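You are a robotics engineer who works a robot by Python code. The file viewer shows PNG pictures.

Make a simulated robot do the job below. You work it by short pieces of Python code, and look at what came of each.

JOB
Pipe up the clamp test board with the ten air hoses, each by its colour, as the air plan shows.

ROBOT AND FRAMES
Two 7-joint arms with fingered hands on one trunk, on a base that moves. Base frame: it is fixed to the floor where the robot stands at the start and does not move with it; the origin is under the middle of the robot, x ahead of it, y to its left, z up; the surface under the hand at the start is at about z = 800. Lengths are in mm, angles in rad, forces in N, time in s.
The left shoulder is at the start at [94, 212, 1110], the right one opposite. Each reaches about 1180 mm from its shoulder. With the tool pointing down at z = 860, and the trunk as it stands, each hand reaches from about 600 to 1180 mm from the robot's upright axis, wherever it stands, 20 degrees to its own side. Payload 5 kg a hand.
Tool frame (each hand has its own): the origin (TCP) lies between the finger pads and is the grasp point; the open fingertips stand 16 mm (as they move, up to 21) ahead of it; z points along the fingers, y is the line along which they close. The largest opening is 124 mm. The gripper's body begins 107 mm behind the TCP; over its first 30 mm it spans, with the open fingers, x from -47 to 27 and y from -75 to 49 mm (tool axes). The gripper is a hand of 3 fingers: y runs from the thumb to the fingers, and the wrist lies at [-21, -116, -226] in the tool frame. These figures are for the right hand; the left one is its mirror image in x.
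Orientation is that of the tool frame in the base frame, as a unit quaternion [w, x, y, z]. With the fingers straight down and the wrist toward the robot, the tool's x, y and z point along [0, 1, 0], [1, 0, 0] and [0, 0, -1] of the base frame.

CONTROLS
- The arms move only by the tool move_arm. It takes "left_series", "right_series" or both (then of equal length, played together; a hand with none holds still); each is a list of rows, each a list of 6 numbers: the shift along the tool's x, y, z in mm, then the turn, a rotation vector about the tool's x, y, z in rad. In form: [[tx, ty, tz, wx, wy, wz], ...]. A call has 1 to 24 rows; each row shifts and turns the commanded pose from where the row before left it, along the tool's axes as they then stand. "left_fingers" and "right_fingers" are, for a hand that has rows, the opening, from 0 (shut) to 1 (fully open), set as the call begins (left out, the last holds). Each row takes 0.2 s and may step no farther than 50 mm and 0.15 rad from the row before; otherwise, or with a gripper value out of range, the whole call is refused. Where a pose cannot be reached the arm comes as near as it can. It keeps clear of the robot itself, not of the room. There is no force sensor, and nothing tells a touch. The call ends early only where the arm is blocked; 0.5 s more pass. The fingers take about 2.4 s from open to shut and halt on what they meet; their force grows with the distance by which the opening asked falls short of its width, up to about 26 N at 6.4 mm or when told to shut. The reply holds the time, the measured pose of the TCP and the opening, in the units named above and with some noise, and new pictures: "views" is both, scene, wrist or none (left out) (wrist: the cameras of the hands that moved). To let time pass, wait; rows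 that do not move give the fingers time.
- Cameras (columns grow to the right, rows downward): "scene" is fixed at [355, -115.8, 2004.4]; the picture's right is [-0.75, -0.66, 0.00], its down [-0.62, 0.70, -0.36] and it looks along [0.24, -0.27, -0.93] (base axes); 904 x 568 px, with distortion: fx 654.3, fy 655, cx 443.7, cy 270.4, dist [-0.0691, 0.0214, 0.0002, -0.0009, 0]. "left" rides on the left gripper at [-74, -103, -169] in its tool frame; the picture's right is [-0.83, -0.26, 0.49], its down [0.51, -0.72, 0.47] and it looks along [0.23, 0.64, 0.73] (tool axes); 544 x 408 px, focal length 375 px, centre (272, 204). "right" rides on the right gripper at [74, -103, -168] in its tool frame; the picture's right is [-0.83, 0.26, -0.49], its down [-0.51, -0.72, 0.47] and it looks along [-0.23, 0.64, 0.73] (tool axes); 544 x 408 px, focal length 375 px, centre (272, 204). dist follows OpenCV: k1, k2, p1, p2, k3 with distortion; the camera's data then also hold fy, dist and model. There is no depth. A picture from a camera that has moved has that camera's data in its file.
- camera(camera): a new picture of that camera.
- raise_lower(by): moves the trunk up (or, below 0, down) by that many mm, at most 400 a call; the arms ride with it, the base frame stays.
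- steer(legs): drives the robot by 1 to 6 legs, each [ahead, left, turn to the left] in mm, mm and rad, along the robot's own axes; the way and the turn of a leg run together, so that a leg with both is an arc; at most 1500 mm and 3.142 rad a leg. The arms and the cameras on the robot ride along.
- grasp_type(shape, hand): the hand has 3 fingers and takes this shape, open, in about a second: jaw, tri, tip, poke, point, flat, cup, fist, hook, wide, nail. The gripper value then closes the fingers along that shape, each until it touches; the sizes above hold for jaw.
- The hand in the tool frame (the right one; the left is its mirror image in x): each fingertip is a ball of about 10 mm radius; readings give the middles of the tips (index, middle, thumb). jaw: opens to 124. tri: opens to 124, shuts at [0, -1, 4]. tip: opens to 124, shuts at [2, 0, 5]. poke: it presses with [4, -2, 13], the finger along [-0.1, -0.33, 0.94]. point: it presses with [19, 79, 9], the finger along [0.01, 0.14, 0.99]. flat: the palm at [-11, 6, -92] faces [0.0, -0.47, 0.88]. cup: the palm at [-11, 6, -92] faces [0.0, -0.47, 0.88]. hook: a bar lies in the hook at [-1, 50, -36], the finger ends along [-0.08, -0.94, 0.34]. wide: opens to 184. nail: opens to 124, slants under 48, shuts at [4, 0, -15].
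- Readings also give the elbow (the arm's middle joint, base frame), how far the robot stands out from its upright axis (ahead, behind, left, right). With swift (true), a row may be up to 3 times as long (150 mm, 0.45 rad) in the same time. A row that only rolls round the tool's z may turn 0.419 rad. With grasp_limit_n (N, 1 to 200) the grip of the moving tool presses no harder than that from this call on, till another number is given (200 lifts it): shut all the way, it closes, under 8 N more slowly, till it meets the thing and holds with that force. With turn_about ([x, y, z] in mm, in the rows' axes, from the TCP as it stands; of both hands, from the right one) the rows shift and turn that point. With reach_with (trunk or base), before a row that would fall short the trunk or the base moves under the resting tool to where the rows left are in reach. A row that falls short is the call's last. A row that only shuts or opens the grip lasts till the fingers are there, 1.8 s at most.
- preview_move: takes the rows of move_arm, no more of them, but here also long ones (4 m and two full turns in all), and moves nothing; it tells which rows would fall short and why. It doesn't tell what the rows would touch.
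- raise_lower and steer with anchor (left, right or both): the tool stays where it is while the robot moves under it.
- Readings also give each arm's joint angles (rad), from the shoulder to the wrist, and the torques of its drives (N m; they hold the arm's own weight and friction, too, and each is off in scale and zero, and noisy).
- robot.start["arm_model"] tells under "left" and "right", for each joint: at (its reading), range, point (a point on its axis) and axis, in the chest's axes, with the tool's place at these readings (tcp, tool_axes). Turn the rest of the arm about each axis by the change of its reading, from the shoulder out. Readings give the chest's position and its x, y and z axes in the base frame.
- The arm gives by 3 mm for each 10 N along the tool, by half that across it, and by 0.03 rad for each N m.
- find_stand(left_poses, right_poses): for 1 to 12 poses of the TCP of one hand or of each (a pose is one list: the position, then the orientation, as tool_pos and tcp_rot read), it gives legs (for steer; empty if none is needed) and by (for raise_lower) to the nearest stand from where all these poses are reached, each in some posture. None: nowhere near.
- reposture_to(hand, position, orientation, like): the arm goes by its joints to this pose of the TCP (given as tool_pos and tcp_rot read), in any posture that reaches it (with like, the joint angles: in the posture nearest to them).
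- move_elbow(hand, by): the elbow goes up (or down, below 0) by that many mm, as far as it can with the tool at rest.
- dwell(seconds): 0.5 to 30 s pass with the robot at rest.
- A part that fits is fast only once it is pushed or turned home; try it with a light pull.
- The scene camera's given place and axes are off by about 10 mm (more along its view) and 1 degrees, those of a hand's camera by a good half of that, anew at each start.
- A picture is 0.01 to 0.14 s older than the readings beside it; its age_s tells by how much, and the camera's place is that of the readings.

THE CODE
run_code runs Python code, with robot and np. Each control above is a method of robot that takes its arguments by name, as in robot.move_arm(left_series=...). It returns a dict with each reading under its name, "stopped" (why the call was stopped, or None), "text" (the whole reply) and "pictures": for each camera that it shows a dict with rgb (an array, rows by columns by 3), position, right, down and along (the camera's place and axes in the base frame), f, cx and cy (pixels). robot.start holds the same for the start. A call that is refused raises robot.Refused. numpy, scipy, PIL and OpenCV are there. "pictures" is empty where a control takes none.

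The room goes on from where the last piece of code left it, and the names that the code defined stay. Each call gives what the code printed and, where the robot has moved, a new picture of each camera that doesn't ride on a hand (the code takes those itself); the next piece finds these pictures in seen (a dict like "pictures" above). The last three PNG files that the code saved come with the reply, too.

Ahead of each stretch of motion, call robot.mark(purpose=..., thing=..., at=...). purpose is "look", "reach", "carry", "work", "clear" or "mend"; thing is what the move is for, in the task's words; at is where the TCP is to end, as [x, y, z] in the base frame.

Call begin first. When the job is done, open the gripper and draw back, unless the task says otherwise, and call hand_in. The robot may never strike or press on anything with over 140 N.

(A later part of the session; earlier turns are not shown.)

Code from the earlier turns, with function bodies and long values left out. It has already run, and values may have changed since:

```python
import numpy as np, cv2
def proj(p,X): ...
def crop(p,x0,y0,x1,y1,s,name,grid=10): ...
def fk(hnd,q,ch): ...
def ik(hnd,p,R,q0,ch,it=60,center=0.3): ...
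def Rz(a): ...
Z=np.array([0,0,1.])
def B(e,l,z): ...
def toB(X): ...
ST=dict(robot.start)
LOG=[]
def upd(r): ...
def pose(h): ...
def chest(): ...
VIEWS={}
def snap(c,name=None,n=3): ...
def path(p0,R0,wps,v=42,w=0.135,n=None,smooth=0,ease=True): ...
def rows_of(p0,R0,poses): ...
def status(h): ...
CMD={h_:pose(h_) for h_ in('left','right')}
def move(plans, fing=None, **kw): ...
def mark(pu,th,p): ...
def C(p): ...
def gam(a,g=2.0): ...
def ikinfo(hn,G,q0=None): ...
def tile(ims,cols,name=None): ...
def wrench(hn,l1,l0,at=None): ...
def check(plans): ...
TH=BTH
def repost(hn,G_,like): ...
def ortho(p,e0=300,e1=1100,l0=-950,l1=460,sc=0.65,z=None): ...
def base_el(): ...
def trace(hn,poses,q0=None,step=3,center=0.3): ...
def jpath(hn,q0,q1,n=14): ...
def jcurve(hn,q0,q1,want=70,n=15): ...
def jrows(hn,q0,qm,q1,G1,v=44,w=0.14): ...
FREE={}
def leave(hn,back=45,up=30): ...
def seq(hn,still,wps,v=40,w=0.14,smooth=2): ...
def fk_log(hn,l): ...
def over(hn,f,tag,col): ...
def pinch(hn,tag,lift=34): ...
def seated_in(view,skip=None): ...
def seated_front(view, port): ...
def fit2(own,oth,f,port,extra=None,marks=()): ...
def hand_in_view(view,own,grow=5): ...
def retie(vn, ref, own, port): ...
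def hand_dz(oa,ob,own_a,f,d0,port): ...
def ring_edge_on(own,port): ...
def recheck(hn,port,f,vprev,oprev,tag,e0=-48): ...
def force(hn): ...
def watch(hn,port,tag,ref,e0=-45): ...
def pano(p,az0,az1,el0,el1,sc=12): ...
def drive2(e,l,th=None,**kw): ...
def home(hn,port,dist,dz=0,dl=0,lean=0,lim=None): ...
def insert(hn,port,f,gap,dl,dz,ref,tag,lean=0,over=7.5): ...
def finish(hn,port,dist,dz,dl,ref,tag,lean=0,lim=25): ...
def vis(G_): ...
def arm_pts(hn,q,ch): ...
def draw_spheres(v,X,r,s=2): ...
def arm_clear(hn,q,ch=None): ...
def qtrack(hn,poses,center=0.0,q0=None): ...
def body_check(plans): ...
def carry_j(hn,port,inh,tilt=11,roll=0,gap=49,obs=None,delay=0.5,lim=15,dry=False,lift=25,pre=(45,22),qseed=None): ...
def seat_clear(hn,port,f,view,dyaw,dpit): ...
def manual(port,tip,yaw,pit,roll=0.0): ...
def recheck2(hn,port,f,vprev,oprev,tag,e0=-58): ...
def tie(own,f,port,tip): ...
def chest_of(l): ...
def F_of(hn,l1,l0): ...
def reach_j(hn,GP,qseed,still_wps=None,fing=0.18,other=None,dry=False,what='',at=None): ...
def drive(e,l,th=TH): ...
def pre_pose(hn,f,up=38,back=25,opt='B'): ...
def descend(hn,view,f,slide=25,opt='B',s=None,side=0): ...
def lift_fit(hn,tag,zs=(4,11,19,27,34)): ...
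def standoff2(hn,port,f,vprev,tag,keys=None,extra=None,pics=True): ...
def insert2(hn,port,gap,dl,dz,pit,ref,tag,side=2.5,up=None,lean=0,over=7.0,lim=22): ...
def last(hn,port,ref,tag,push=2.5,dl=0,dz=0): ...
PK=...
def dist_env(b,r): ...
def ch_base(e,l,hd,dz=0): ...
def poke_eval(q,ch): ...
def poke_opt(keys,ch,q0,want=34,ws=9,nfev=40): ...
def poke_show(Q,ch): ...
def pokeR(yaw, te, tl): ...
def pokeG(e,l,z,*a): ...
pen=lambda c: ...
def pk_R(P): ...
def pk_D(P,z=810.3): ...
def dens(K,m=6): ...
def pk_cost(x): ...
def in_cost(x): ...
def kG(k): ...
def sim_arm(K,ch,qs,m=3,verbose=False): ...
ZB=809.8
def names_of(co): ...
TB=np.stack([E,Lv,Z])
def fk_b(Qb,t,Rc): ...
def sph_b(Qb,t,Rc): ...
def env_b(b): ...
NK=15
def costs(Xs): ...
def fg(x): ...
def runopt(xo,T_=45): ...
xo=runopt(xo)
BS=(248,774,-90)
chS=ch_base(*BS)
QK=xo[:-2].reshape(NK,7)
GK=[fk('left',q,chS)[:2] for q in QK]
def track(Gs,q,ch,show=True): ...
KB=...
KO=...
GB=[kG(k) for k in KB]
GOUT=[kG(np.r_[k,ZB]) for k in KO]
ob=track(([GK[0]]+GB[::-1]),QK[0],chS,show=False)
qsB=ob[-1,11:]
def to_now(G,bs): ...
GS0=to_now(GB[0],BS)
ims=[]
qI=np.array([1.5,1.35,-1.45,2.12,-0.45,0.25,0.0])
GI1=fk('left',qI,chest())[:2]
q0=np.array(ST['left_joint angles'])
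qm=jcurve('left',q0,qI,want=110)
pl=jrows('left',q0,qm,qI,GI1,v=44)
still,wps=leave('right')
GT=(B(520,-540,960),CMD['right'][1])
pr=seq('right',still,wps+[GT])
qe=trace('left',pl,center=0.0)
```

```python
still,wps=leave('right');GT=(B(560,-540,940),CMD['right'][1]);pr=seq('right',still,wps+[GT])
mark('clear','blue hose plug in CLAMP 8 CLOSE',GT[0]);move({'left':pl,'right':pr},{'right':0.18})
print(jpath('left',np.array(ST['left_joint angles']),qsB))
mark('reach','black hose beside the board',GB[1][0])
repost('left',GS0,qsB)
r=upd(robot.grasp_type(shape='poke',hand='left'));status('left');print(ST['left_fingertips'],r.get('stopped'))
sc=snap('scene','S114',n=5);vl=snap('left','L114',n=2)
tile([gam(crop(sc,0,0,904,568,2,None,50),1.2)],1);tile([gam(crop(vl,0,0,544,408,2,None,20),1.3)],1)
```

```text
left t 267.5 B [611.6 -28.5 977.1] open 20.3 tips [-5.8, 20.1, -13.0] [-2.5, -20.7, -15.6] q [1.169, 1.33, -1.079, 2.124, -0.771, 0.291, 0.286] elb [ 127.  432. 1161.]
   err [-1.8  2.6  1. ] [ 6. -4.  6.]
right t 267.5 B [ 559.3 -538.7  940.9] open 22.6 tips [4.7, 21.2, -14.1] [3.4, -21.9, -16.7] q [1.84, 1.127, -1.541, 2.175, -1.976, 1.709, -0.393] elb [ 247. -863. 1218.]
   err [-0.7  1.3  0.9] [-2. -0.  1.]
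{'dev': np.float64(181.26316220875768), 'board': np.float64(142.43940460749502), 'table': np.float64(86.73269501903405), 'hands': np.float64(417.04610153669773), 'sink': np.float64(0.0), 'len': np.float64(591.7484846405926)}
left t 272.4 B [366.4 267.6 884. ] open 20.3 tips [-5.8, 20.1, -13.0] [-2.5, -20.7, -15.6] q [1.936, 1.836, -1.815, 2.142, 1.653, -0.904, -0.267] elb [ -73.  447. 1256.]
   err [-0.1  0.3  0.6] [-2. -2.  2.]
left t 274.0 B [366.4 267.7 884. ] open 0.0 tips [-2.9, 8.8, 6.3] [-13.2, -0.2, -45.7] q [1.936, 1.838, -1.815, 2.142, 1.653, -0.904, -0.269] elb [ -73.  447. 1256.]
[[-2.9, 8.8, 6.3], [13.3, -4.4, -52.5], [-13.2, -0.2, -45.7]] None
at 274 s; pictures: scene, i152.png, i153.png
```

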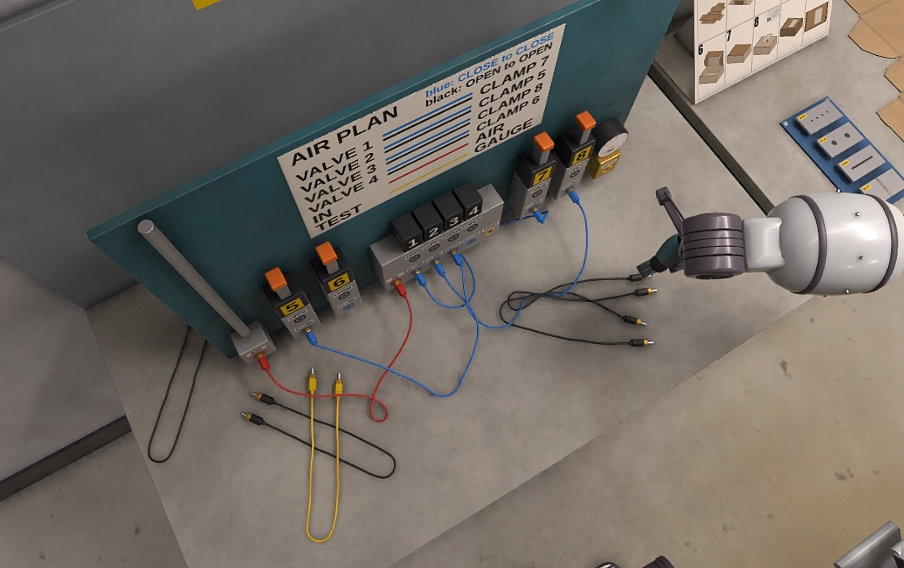

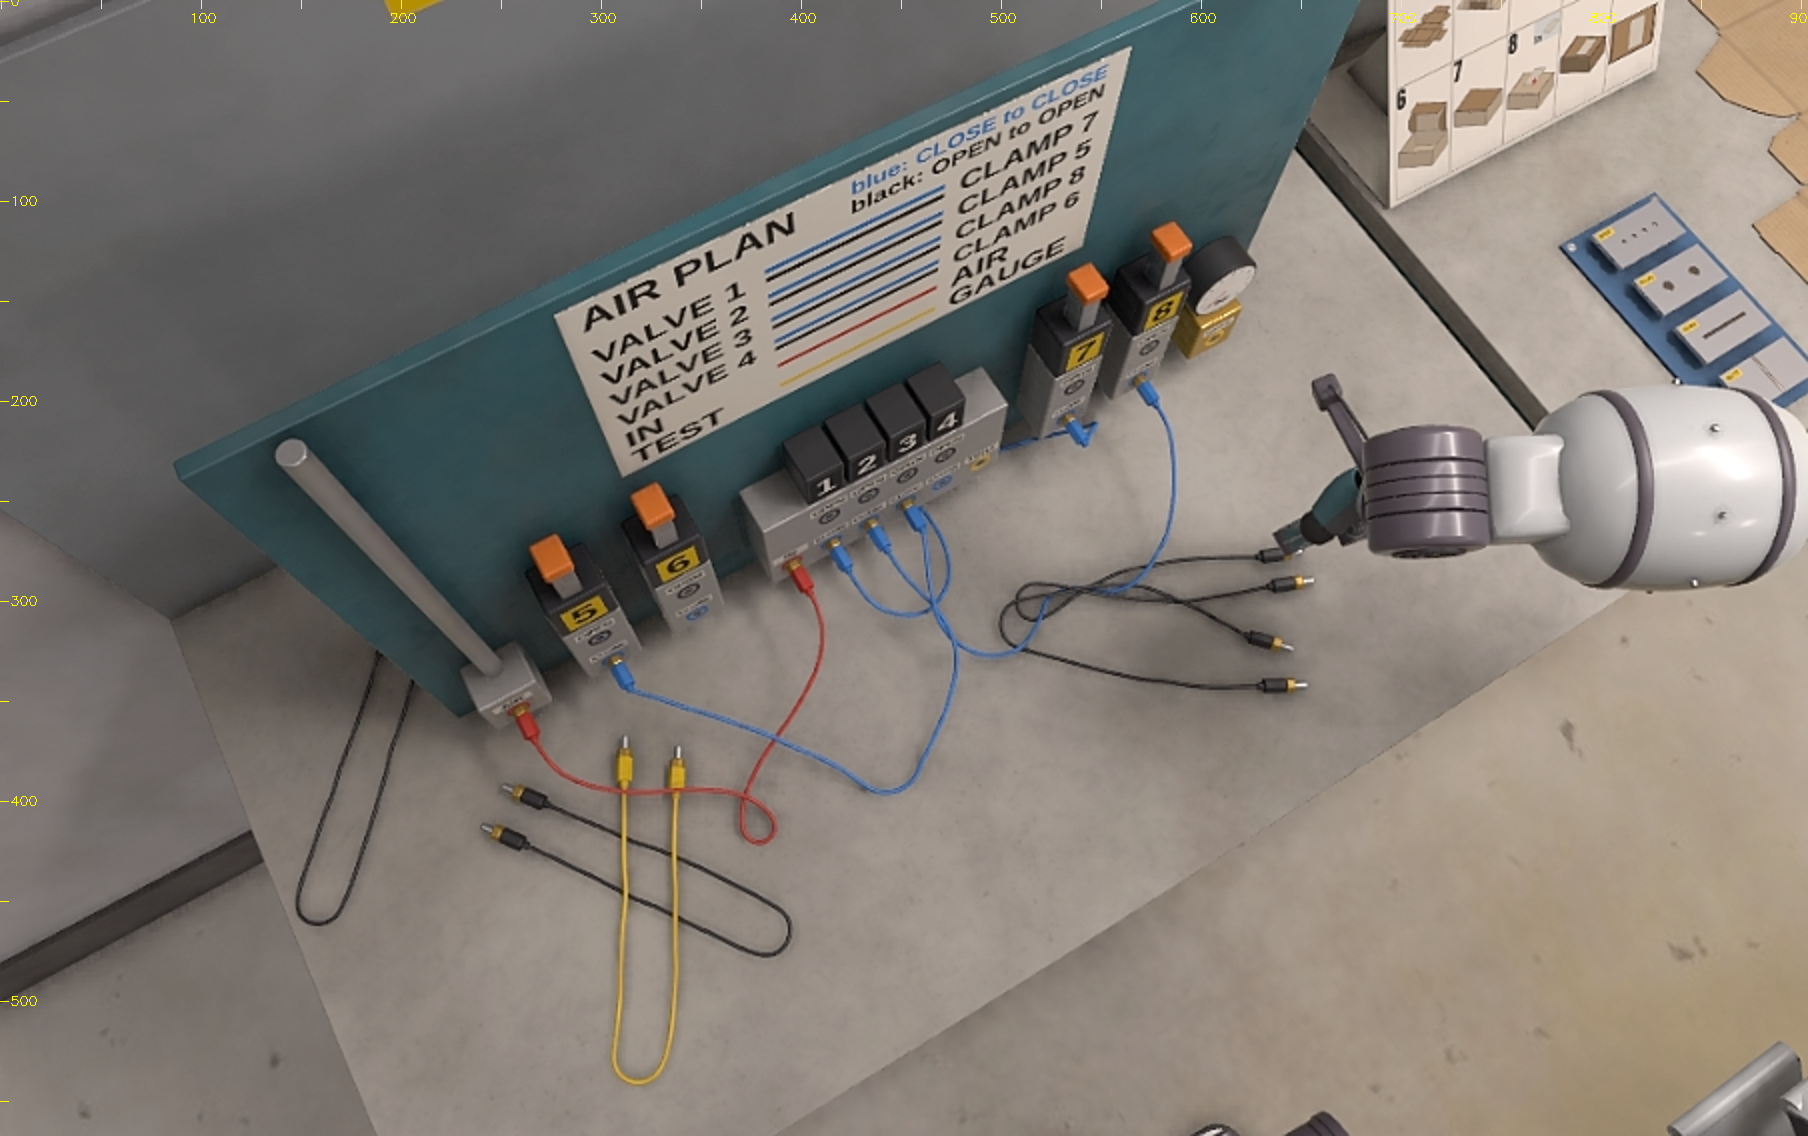

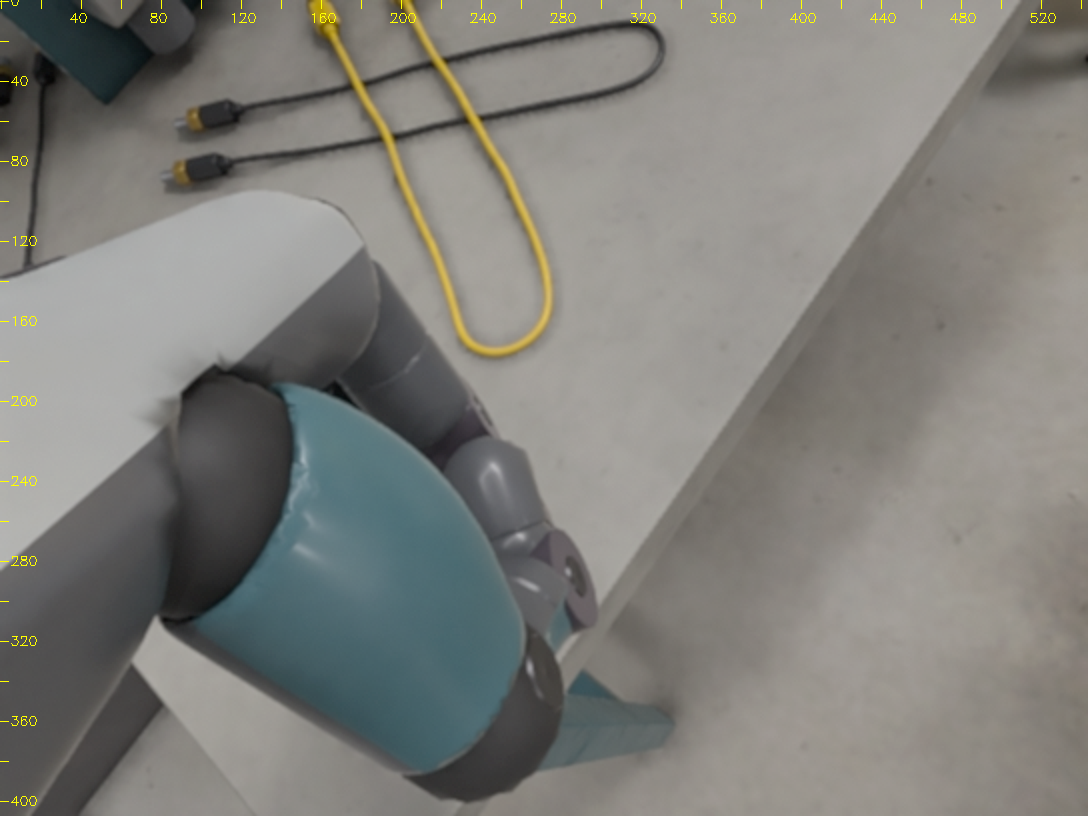

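```python
def drive_legs(pts):
    x,y,t=ST['robot x, y, heading'];legs=[]
    for e,l,hd in pts:
        th=TH+np.radians(hd);tg=B(e,l,0);d=Rz(-t)@(tg-np.array([x,y,0]));a=th-t
        Vm=np.eye(2) if abs(a)<1e-4 else np.array([[np.sin(a),-(1-np.cos(a))],[1-np.cos(a),np.sin(a)]])/a
        u=np.linalg.solve(Vm,d[:2]);legs.append([float(u[0]),float(u[1]),float(a)]);x,y,t=tg[0],tg[1],th
    print(np.round(legs,3).tolist());r=upd(robot.steer(legs=legs))
    for h_ in CMD: CMD[h_]=(pose(h_)[0]-Z*0.8,pose(h_)[1]);status(h_)
    print('base',base_el().round(1),round(np.degrees(ST['robot x, y, heading'][2]-TH),2),r.get('stopped'));return r
r=drive_legs([(-40,560,0),BS])
sc=snap('scene','S115',n=5);vl=snap('left','L115',n=3)
tile([gam(crop(vl,0,0,544,408,2,None,20),1.5),gam(ortho(vl,640,1090,100,460,1.8),1.6)],2)
```

```text
[[8.971, 795.21, 0.005], [58.119, 394.27, -1.571]]
left t 285.4 B [735.3 332.2 882.5] open 0.0 tips [-6.0, 0.7, 4.4] [-9.7, -3.9, -50.6] q [1.936, 1.836, -1.815, 2.142, 1.653, -0.904, -0.267] elb [ 933.  766. 1255.]
right t 285.4 B [-78.3 169.8 941.3] open 22.5 tips [4.7, 21.2, -14.1] [3.4, -21.9, -16.7] q [1.861, 1.129, -1.552, 2.175, -1.967, 1.709, -0.394] elb [-393.  494. 1218.]
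base [254.3 771.4] -92.5 None
at 285 s; pictures: scene, i154.png
```

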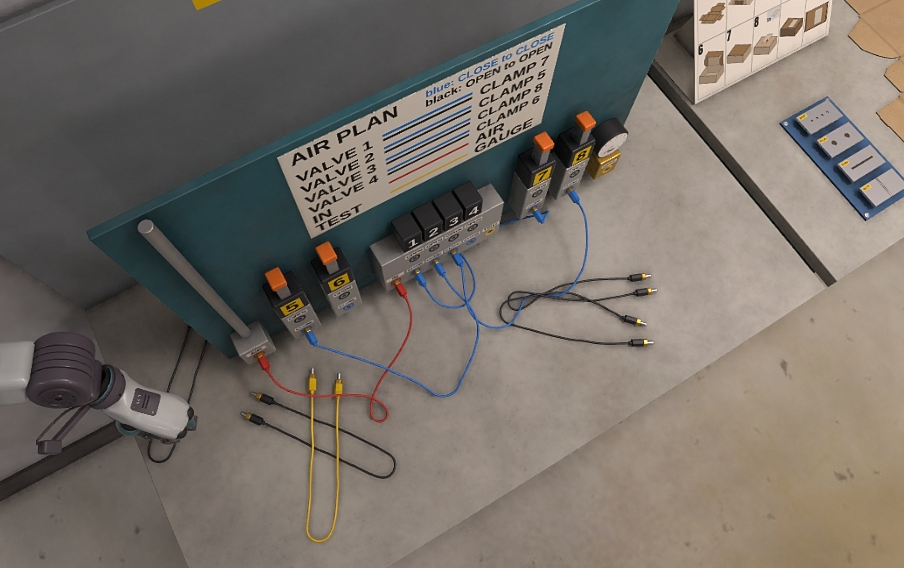

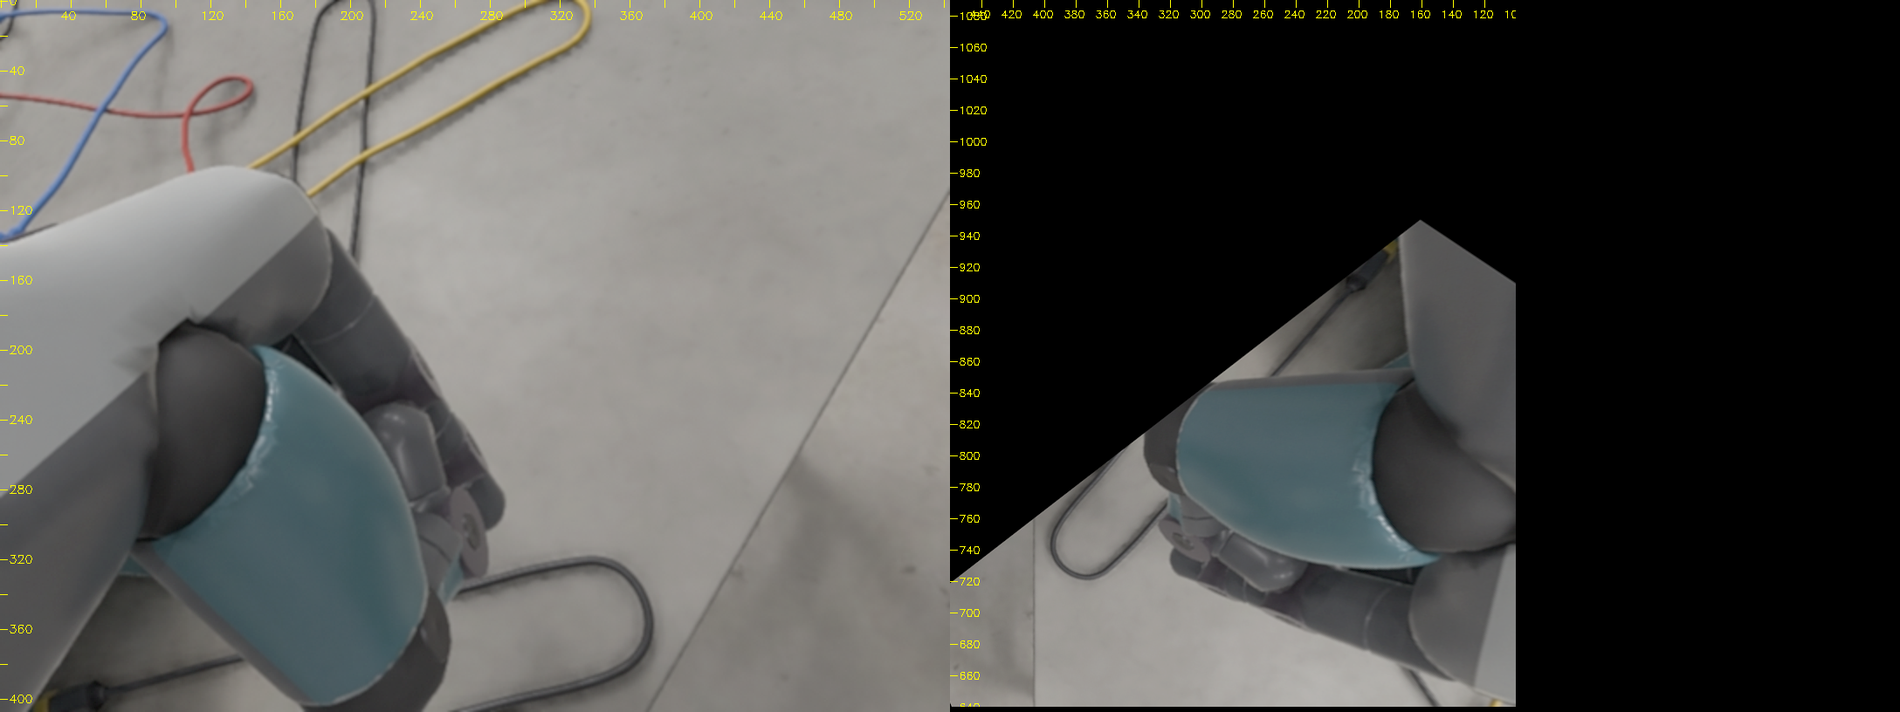

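```python
PK[0,:3]=[-6,0.7,4.4];PK[10]=[-10,-4,-50,11];PK[11]=[-8,-30,-45,14]
def tipB(): p,R=pose('left');return toB(p+R@np.array(ST['left_fingertips'][0]))
G1=kG([748,370,30,0,-15,822]);G2=kG([748,370,30,0,-15,809.8])
pl=path(*CMD['left'],[G1],v=25)+[kG([748,370,30,0,-15,814]),G2]
mark('reach','black hose beside the board',G2[0]);move({'left':pl[:-1]});FREE['left']=LOG[-1];print(tipB().round(1));move({'left':pl[-1:]});print(tipB().round(1));wrench('left',LOG[-1],FREE['left'])
vl=snap('left','L116',n=3);sc=snap('scene','S116',n=3)
tile([gam(crop(vl,180,200,400,408,4,None,20),1.5),gam(crop(sc,100,380,240,500,6,None,10),1.5)],2)
```

```text
left t 286.9 B [753.6 367.9 818.9] open 0.0 tips [-6.0, 0.7, 4.4] [-9.7, -3.9, -50.6] q [1.909, 1.871, -1.96, 2.119, 1.604, -0.752, -0.307] elb [ 926.  786. 1252.]
   err [0.1 1.4 1.3] [-1.  5.  3.]
[748.1 371.4 815.3]
left t 287.6 B [754.8 368.4 814.6] open 0.0 tips [-6.0, 0.7, 4.4] [-9.7, -3.9, -50.6] q [1.904, 1.866, -1.965, 2.112, 1.604, -0.742, -0.309] elb [ 929.  779. 1254.]
   err [1.3 1.9 1.2] [-1.  5.  3.]
[749.3 371.9 811. ]
hand pushes with [ 1.5 -1.3  1.1] res [-0.1  0.7 -0.1  0.4 -0.7  0.2  0.8] | full [ 2.4 -4.2  0.2] [ 0.69  0.57 -0.43]
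at 288 s; pictures: scene, i155.png
```

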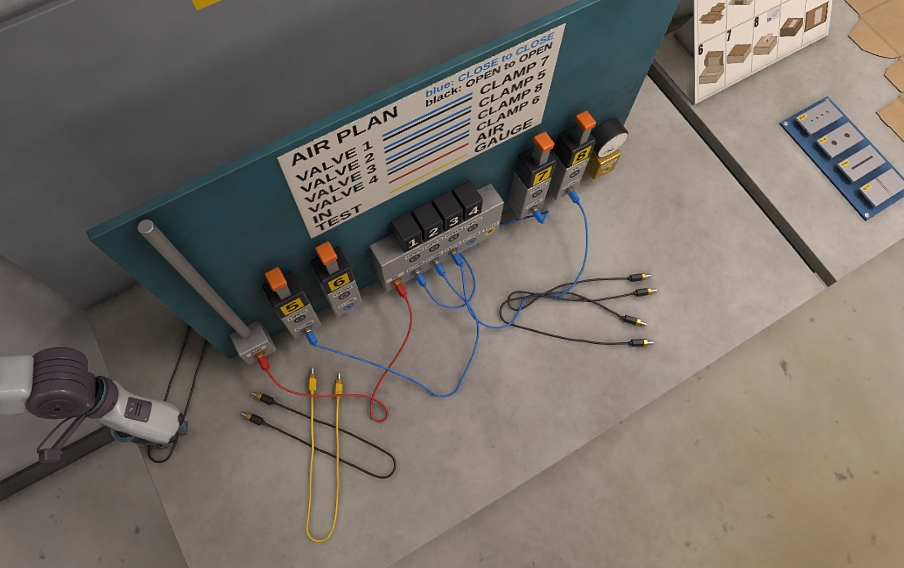

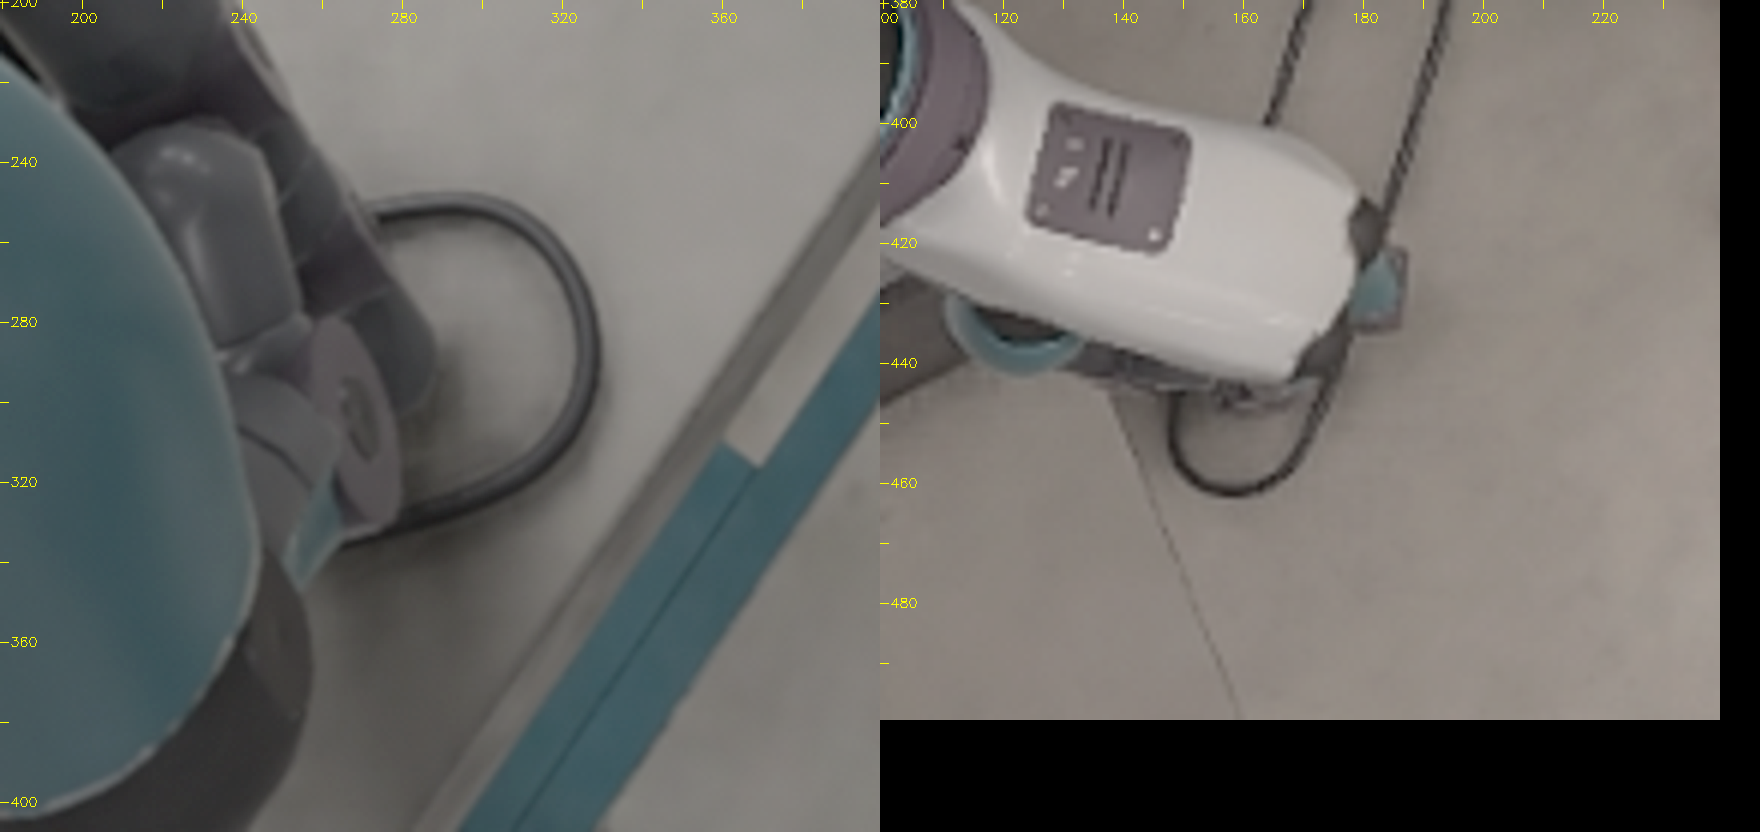

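```python
ZB=807.8
Gs=[kG([735,374,30,0,-15,ZB]),kG([712,370,30,0,-15,ZB]),kG([640,285,35,0,-15,ZB])]
pl=path(*CMD['left'],Gs[:1],v=8,ease=False);pl+=path(*pl[-1],Gs[1:],v=24,smooth=1)
mark('work','black hose drawn out to the front of the table',kG([392,130,45,0,-15,ZB])[0]);move({'left':pl});print(tipB().round(1));wrench('left',LOG[-1],FREE['left'])
vl=snap('left','L117',n=3);sc=snap('scene','S117',n=3)
tile([gam(crop(vl,0,0,544,408,2,None,20),1.5),gam(crop(sc,100,300,360,568,3,None,20),1.5)],2)
```

```text
left t 289.7 B [646.  282.1 813.6] open 0.0 tips [-4.4, -0.6, 3.9] [-7.6, -5.4, -50.2] q [1.862, 1.587, -1.902, 2.114, 1.494, -0.728, -0.045] elb [ 934.  648. 1237.]
   err [0.6 1.  2.3] [5. 4. 5.]
[642.7 286.  810.6]
hand pushes with [ 1.6 -1.6  4.6] res [-4.6  0.9  3.2 -0.1  0.2  0.4  0.1] | full [-0.1 -4.2  4.2] [ 0.64 -0.47 -0.17]
at 290 s; pictures: scene, i156.png
```

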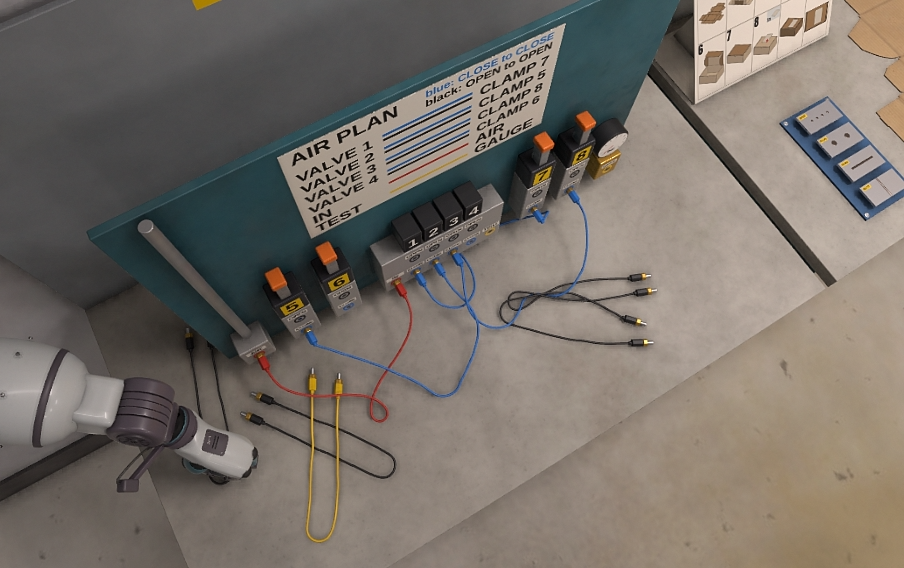

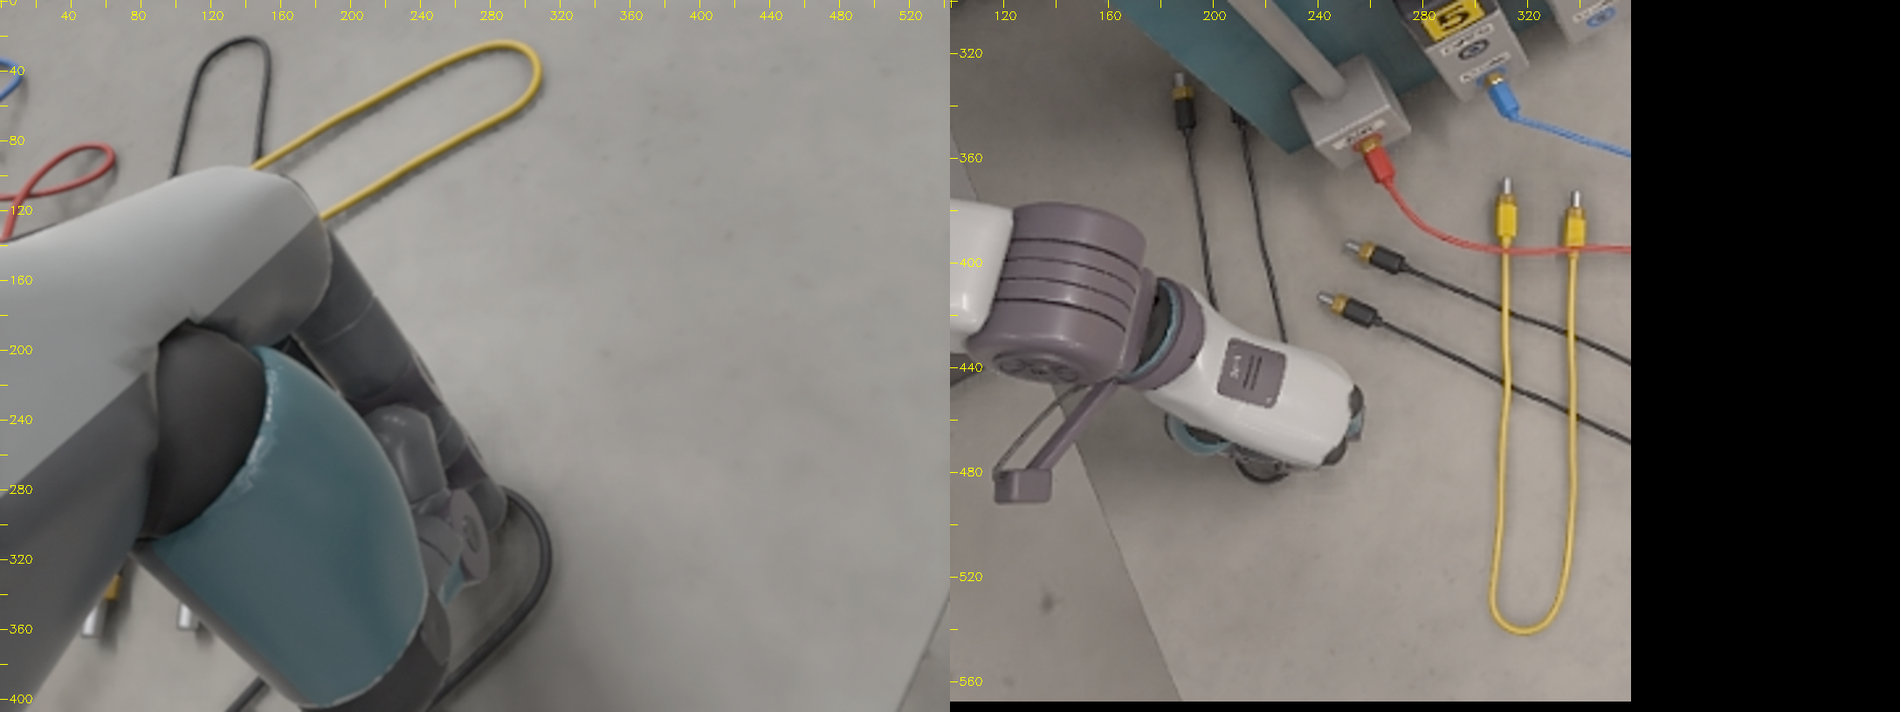

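```python
ZB=808.3
Gs=[kG([560,290,40,0,-15,ZB]),kG([460,280,45,0,-15,ZB]),kG([392,205,45,0,-15,ZB])]
pl=path(*CMD['left'],Gs,v=28,smooth=2)
move({'left':pl});print(tipB().round(1))
sc=snap('scene','S118',n=3);tile([gam(ortho(sc,350,900,60,440,1.8),1.3)],1)
# refit the path behind the board to the stand that was really reached
RA=np.r_[PK[:18,3],PK[19:,3],[29]*18,52,62,76,79,72,52,58,60,80]
chS=chest();bb=base_el();c00=TB@chS[0]-np.r_[bb,0];Rc0=TB@chS[1]
QK=np.array([ik('left',G[0],G[1],q,chS,center=0)[0] for G,q in zip(GK,QK)])
def fg(x):
    Xs=np.vstack([x,x+np.eye(len(x))[:-2]*1e-5]);c=costs(Xs);return c[0],np.r_[(c[1:]-c[0])/1e-5,0,0]
ZB=809.5;xo=runopt(np.r_[QK.ravel(),bb/300],25)
```

```text
left t 292.6 B [397.3 199.5 814.3] open 0.0 tips [-4.5, 0.1, 3.1] [-8.4, -4.2, -49.7] q [1.895, 1.072, -1.888, 2.086, 1.295, -0.737, 0.389] elb [ 847.  417. 1207.]
   err [ 0.6 -0.8  2.7] [0. 1. 1.]
[394.1 203.3 812.1]
cost 174.4 base [254. 771.]
[1017.  298.  947.] [41. 23. 26.] [35 42 14] z [ 0.46  0.59 -0.67] y [-0.15 -0.69 -0.71] [ 2.19  1.65 -1.85  1.65  1.27 -1.52 -0.36] [ 938.  672. 1242.]
[1009.  194.  947.] [32. 23. 21.] [18 42  3] z [ 0.43  0.51 -0.75] y [-0.26 -0.72 -0.64] [ 2.18  1.47 -1.86  1.42  1.42 -1.41 -0.46] [ 927.  585. 1255.]
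[972.  98. 914.] [30. 27. 20.] [18 23 18] z [ 0.29  0.45 -0.84] y [-0.4  -0.74 -0.54] [ 2.09  1.27 -1.86  1.14  1.7  -1.29 -0.62] [ 897.  495. 1253.]
[921.  22. 851.] [21. 24. 23.] [18 24 41] z [ 0.08  0.24 -0.97] y [-0.42 -0.87 -0.26] [ 1.93  1.21 -1.79  1.05  1.97 -0.98 -0.68] [ 885.  473. 1224.]
[916.  18. 810.] [20. 20. 18.] [18 24 41] z [ 0.03  0.19 -0.98] y [-0.38 -0.91 -0.19] [ 1.84  1.21 -1.78  1.05  2.05 -0.86 -0.69] [ 885.  476. 1208.]
[992.  28. 810.] [29. 18. 15.] [42 23 41] z [ 0.42  0.16 -0.89] y [-0.59 -0.7  -0.4 ] [ 1.89  1.17 -1.83  0.98  1.84 -0.94 -1.03] [ 876.  458. 1213.]
[1012.   61.  810.] [34. 24. 21.] [41 23 40] z [ 0.57  0.04 -0.82] y [-0.73 -0.43 -0.53] [ 1.91  1.24 -1.85  1.1   1.74 -0.97 -1.32] [ 891.  485. 1219.]
[1015.   92.  809.] [44. 27. 24.] [41 42 18] z [ 0.57  0.11 -0.82] y [-0.67 -0.52 -0.53] [ 1.93  1.3  -1.87  1.19  1.66 -0.96 -1.13] [ 903.  512. 1225.]
[1025.  124.  810.] [54. 20. 20.] [18 42 33] z [ 0.53  0.25 -0.81] y [-0.48 -0.7  -0.53] [ 1.95  1.35 -1.9   1.26  1.54 -0.95 -0.78] [ 912.  536. 1230.]
[1027.  154.  810.] [36. 17. 19.] [18 42 34] z [ 0.38  0.32 -0.87] y [-0.11 -0.92 -0.38] [ 1.96  1.46 -1.92  1.4   1.33 -0.87 -0.17] [ 927.  586. 1234.]
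[1014.  196.  809.] [38. 19. 20.] [18  5 14] z [ 0.23  0.2  -0.95] y [ 0.23 -0.96 -0.15] [ 1.95  1.63 -1.92  1.62  1.04 -0.76  0.46] [ 938.  667. 1239.]
[1000.  233.  810.] [79. 24. 25.] [18  5  4] z [ 0.21  0.03 -0.98] y [ 0.3  -0.95  0.04] [ 1.94  1.78 -1.98  1.79  0.73 -0.61  0.82] [ 936.  737. 1244.]
[993. 263. 809.] [107.  36.  47.] [14 42  4] z [ 0.26 -0.11 -0.96] y [ 0.22 -0.96  0.17] [ 1.99  1.89 -2.07  1.88  0.43 -0.49  0.99] [ 928.  790. 1239.]
[985. 298. 809.] [115.  44.  84.] [ 4 42  4] z [ 0.26 -0.17 -0.95] y [ 0.15 -0.97  0.21] [ 2.01  1.98 -2.11  1.93  0.34 -0.39  0.99] [ 916.  835. 1236.]
[976. 334. 809.] [130.  51. 121.] [ 4 42  4] z [ 0.25 -0.16 -0.95] y [ 0.13 -0.97  0.2 ] [ 1.97  2.05 -2.1   1.98  0.33 -0.36  0.95] [ 905.  866. 1245.]
at 293 s; pictures: scene, i157.png
```

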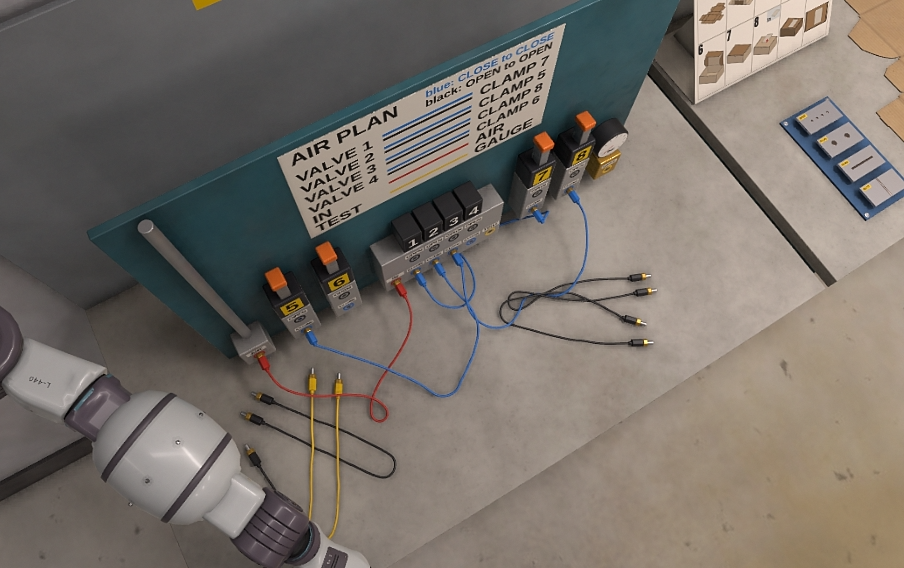

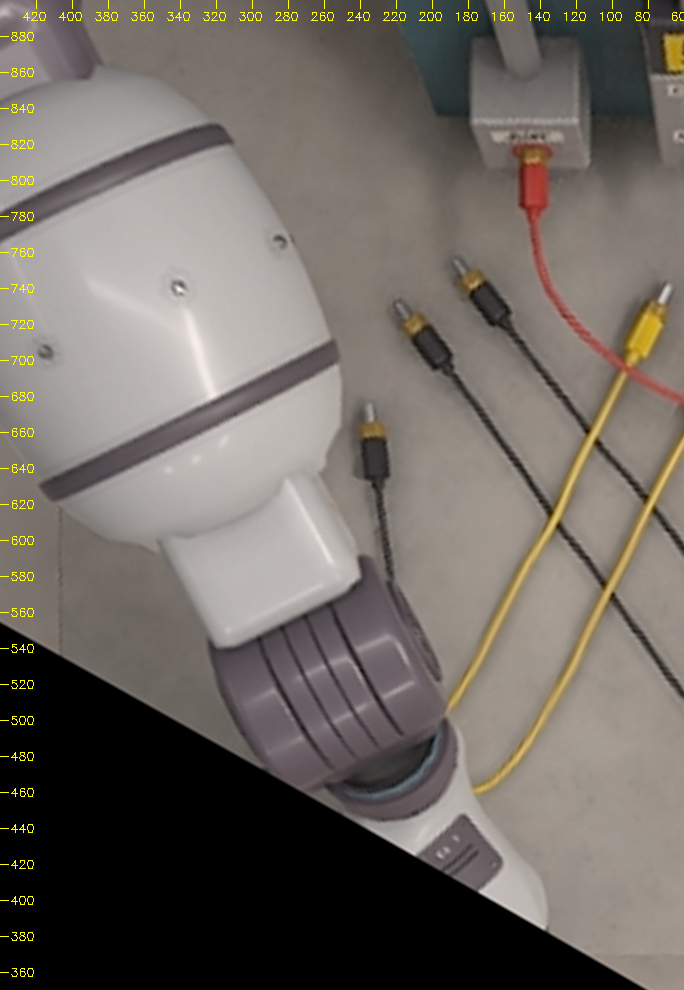

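```python
QK=xo[:-2].reshape(NK,7);GK=[fk('left',q,chS)[:2] for q in QK]
Gs=[kG([400,212,45,0,-15,822]),kG([430,225,43,-2,-16,870]),kG([700,330,30,-10,-22,935]),kG([900,350,22,-17,-30,948]),GK[0],GK[1]]
o=track([CMD['left']]+Gs,np.array(ST['left_joint angles']),chS)
pl=path(*CMD['left'],Gs[:1],v=10,ease=False);pl+=path(*pl[-1],Gs[1:5],v=42,smooth=1)
print(robot.preview_move(left_series=rows_of(*CMD['left'],pl))['text'][:100])
mark('reach','blue hose behind the board',GK[4][0]);move({'left':pl});print('plan q',QK[0].round(2))
o=track([CMD['left']]+GK[1:12],np.array(ST['left_joint angles']),chS)
vl=snap('left','L119',n=4);sc=snap('scene','S119',n=3)
tile([gam(crop(vl,0,0,544,408,2,None,20),1.7),gam(ortho(vl,820,1090,-260,300,1.6),1.9)],2)
```

```text
[392. 205. 808.] clr [100. 137. 134.] mg 0.43 err 0.0 elb [ 850.  417. 1205.] [ 1.89  1.07 -1.89  2.08  1.29 -0.74  0.4 ]
[472. 241. 880.] clr [107.  89. 139.] mg 0.3 err 0.0 elb [ 898.  498. 1240.] [ 2.02  1.27 -1.87  2.21  1.4  -0.91  0.32]
[583. 285. 907.] clr [130.  56. 164.] mg 0.26 err 0.0 elb [ 931.  608. 1245.] [ 2.08  1.51 -1.86  2.26  1.47 -1.07  0.17]
[694. 328. 934.] clr [ 89.  49. 121.] mg 0.28 err 0.0 elb [ 938.  710. 1240.] [ 2.12  1.73 -1.81  2.24  1.52 -1.23  0.  ]
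[815. 341. 942.] clr [53. 51. 86.] mg 0.44 err 0.0 elb [ 935.  747. 1238.] [ 2.12  1.81 -1.77  2.08  1.52 -1.37 -0.19]
[933. 335. 948.] clr [42. 40. 59.] mg 0.54 err 0.0 elb [ 937.  732. 1241.] [ 2.1   1.78 -1.74  1.86  1.43 -1.46 -0.32]
[1015.  267.  947.] clr [41. 25. 27.] mg 0.52 err 0.0 elb [ 936.  646. 1247.] [ 2.08  1.6  -1.75  1.59  1.32 -1.49 -0.39]
[1009.  194.  947.] clr [32. 24. 31.] mg 0.58 err 0.0 elb [ 927.  586. 1250.] [ 2.08  1.47 -1.74  1.42  1.41 -1.43 -0.47]
min [31.86 23.78 20.62  0.26]
every row is in reach
left fingertips at the last pose, as now bent (base frame): [[1061.0, -32.0, 9
left t 298.4 B [1019.6  295.7  952.7] open 0.0 tips [-4.5, -0.3, 3.8] [-8.0, -5.3, -48.7] q [1.979, 1.649, -1.66, 1.651, 1.295, -1.51, -0.36] elb [ 939.  675. 1251.]
   err [-0.6  2.   1.4] [1. 9. 6.]
plan q [ 2.19  1.65 -1.85  1.65  1.27 -1.52 -0.36]
[1017.  298.  947.] clr [41. 26. 42.] mg 0.5 err 0.0 elb [ 938.  671. 1249.] [ 1.98  1.65 -1.66  1.65  1.29 -1.51 -0.36]
[1003.  178.  941.] clr [31. 24. 30.] mg 0.59 err 0.0 elb [ 924.  572. 1245.] [ 1.99  1.44 -1.65  1.38  1.43 -1.42 -0.49]
[957.  75. 895.] clr [31. 27. 22.] mg 0.76 err 0.0 elb [ 895.  493. 1227.] [ 1.9   1.26 -1.62  1.12  1.7  -1.25 -0.62]
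[919.  18. 810.] clr [22. 21. 20.] mg 0.92 err 0.0 elb [ 886.  481. 1189.] [ 1.71  1.21 -1.56  1.04  1.94 -0.91 -0.68]
[991.  28. 810.] clr [31. 18. 15.] mg 0.94 err 0.0 elb [ 878.  464. 1194.] [ 1.76  1.18 -1.62  0.98  1.74 -0.99 -1.01]
[1014.   84.  809.] clr [47. 29. 25.] mg 0.91 err 0.0 elb [ 902.  511. 1207.] [ 1.77  1.29 -1.66  1.17  1.61 -1.01 -1.17]
[1026.  134.  810.] clr [54. 20. 21.] mg 0.88 err 0.0 elb [ 919.  558. 1219.] [ 1.78  1.4  -1.69  1.3   1.44 -0.95 -0.58]
[1022.  170.  809.] clr [36. 17. 21.] mg 0.86 err 0.0 elb [ 933.  619. 1233.] [ 1.75  1.53 -1.7   1.48  1.23 -0.83  0.05]
[1000.  233.  810.] clr [98. 32. 28.] mg 0.72 err 0.0 elb [ 937.  727. 1261.] [ 1.72  1.76 -1.8   1.79  0.71 -0.58  0.89]
[1000.  233.  810.] clr [98. 32. 28.] mg 0.72 err 0.0 elb [ 937.  727. 1261.] [ 1.72  1.76 -1.8   1.79  0.71 -0.58  0.89]
min [20.85 16.92 14.76  0.5 ]
at 298 s; pictures: scene, i158.png
```

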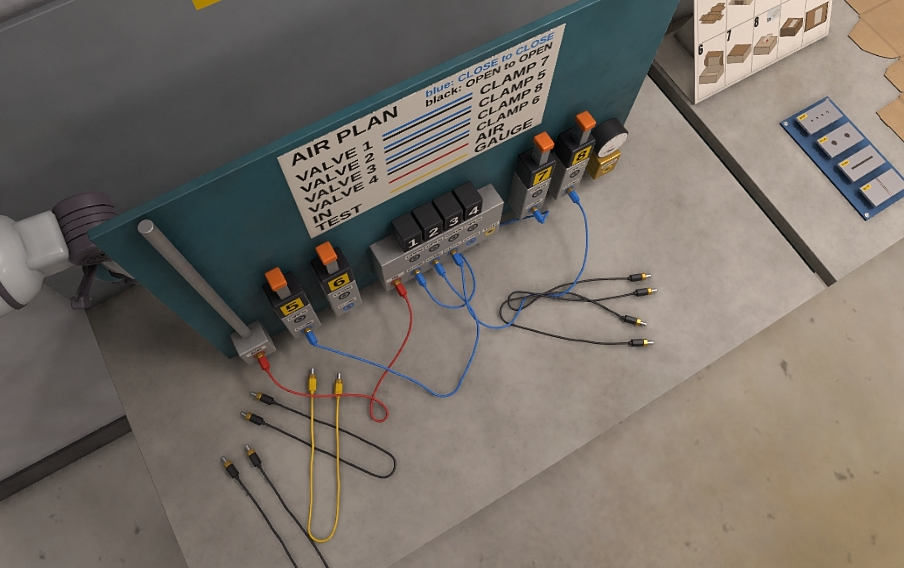

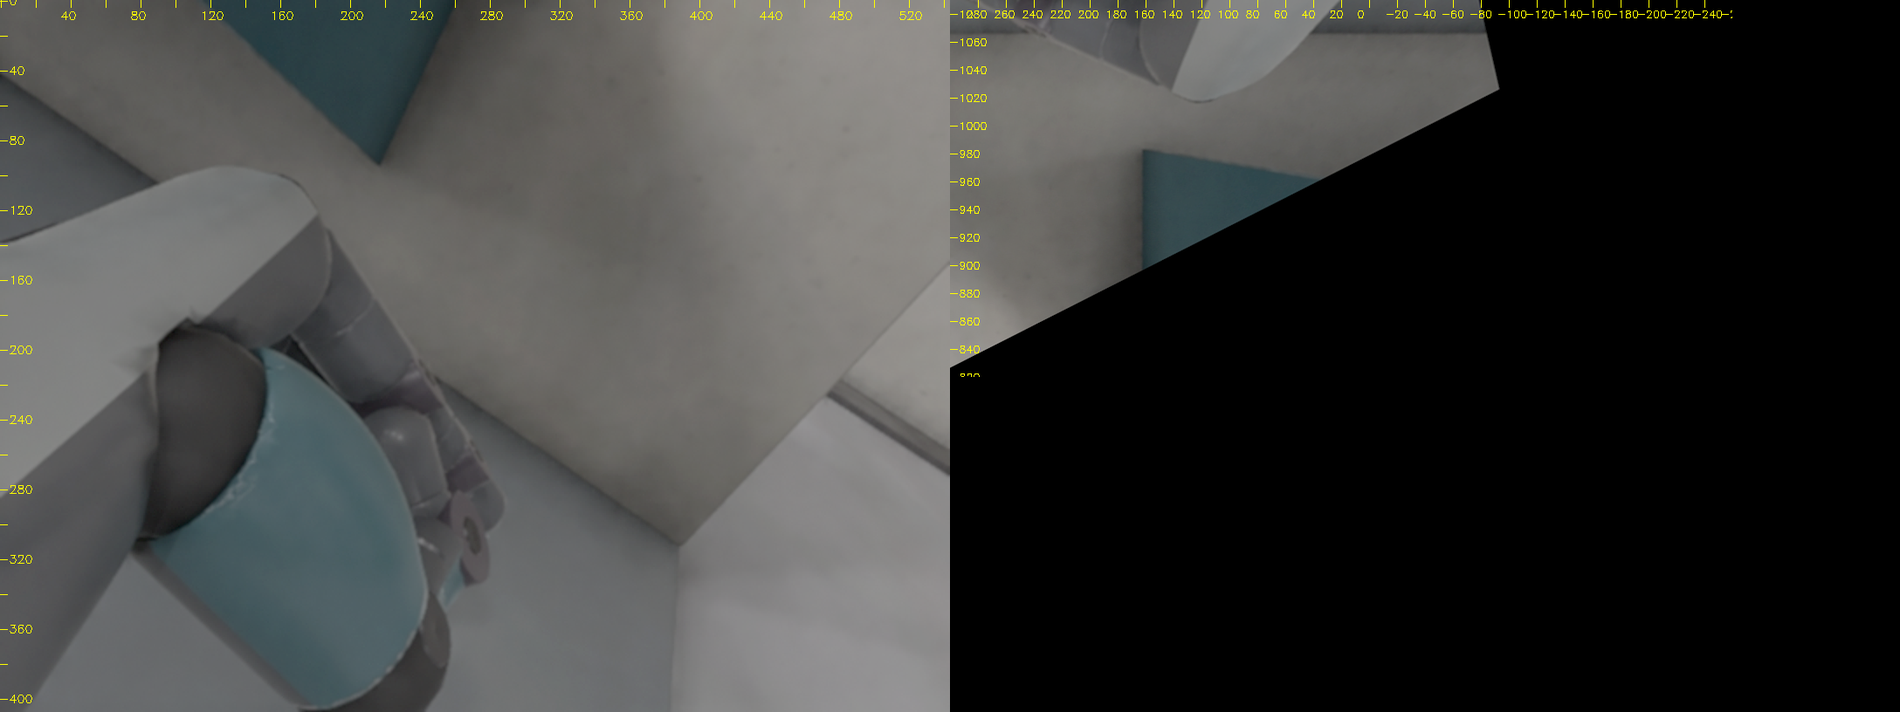

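```python
pl=path(*CMD['left'],GK[1:3],v=30,w=0.1)
move({'left':pl});o=track([CMD['left']]+GK[3:12],np.array(ST['left_joint angles']),chS,show=False)
vl=snap('left','L120',n=4);print('camera',toB(C(vl)['position']).round())
a=gam(crop(vl,0,0,544,408,2,None,20),1.7).copy()
for l_ in(152,166):
    u=proj(C(vl),np.array([B(985-0.369*(z-803),l_,z) for z in np.arange(803,1010,10)]))
    for x_,y_ in u: cv2.circle(a,(int(x_*2+1),int(y_*2+1)),2,(255,255,0),-1)
tile([a,gam(ortho(vl,820,1090,-160,300,1.8),1.9)],2)
```

```text
left t 300.6 B [975.3  96.3 919.1] open 0.0 tips [-4.5, -0.3, 3.8] [-8.0, -5.3, -48.7] q [1.957, 1.276, -1.681, 1.134, 1.655, -1.323, -0.616] elb [ 896.  498. 1239.]
   err [-0.7  2.7  1. ] [-2.  9.  7.]
min [20.26 16.94 15.09  0.68]
camera [ 903.  127. 1117.]
at 301 s; pictures: scene, i159.png
```

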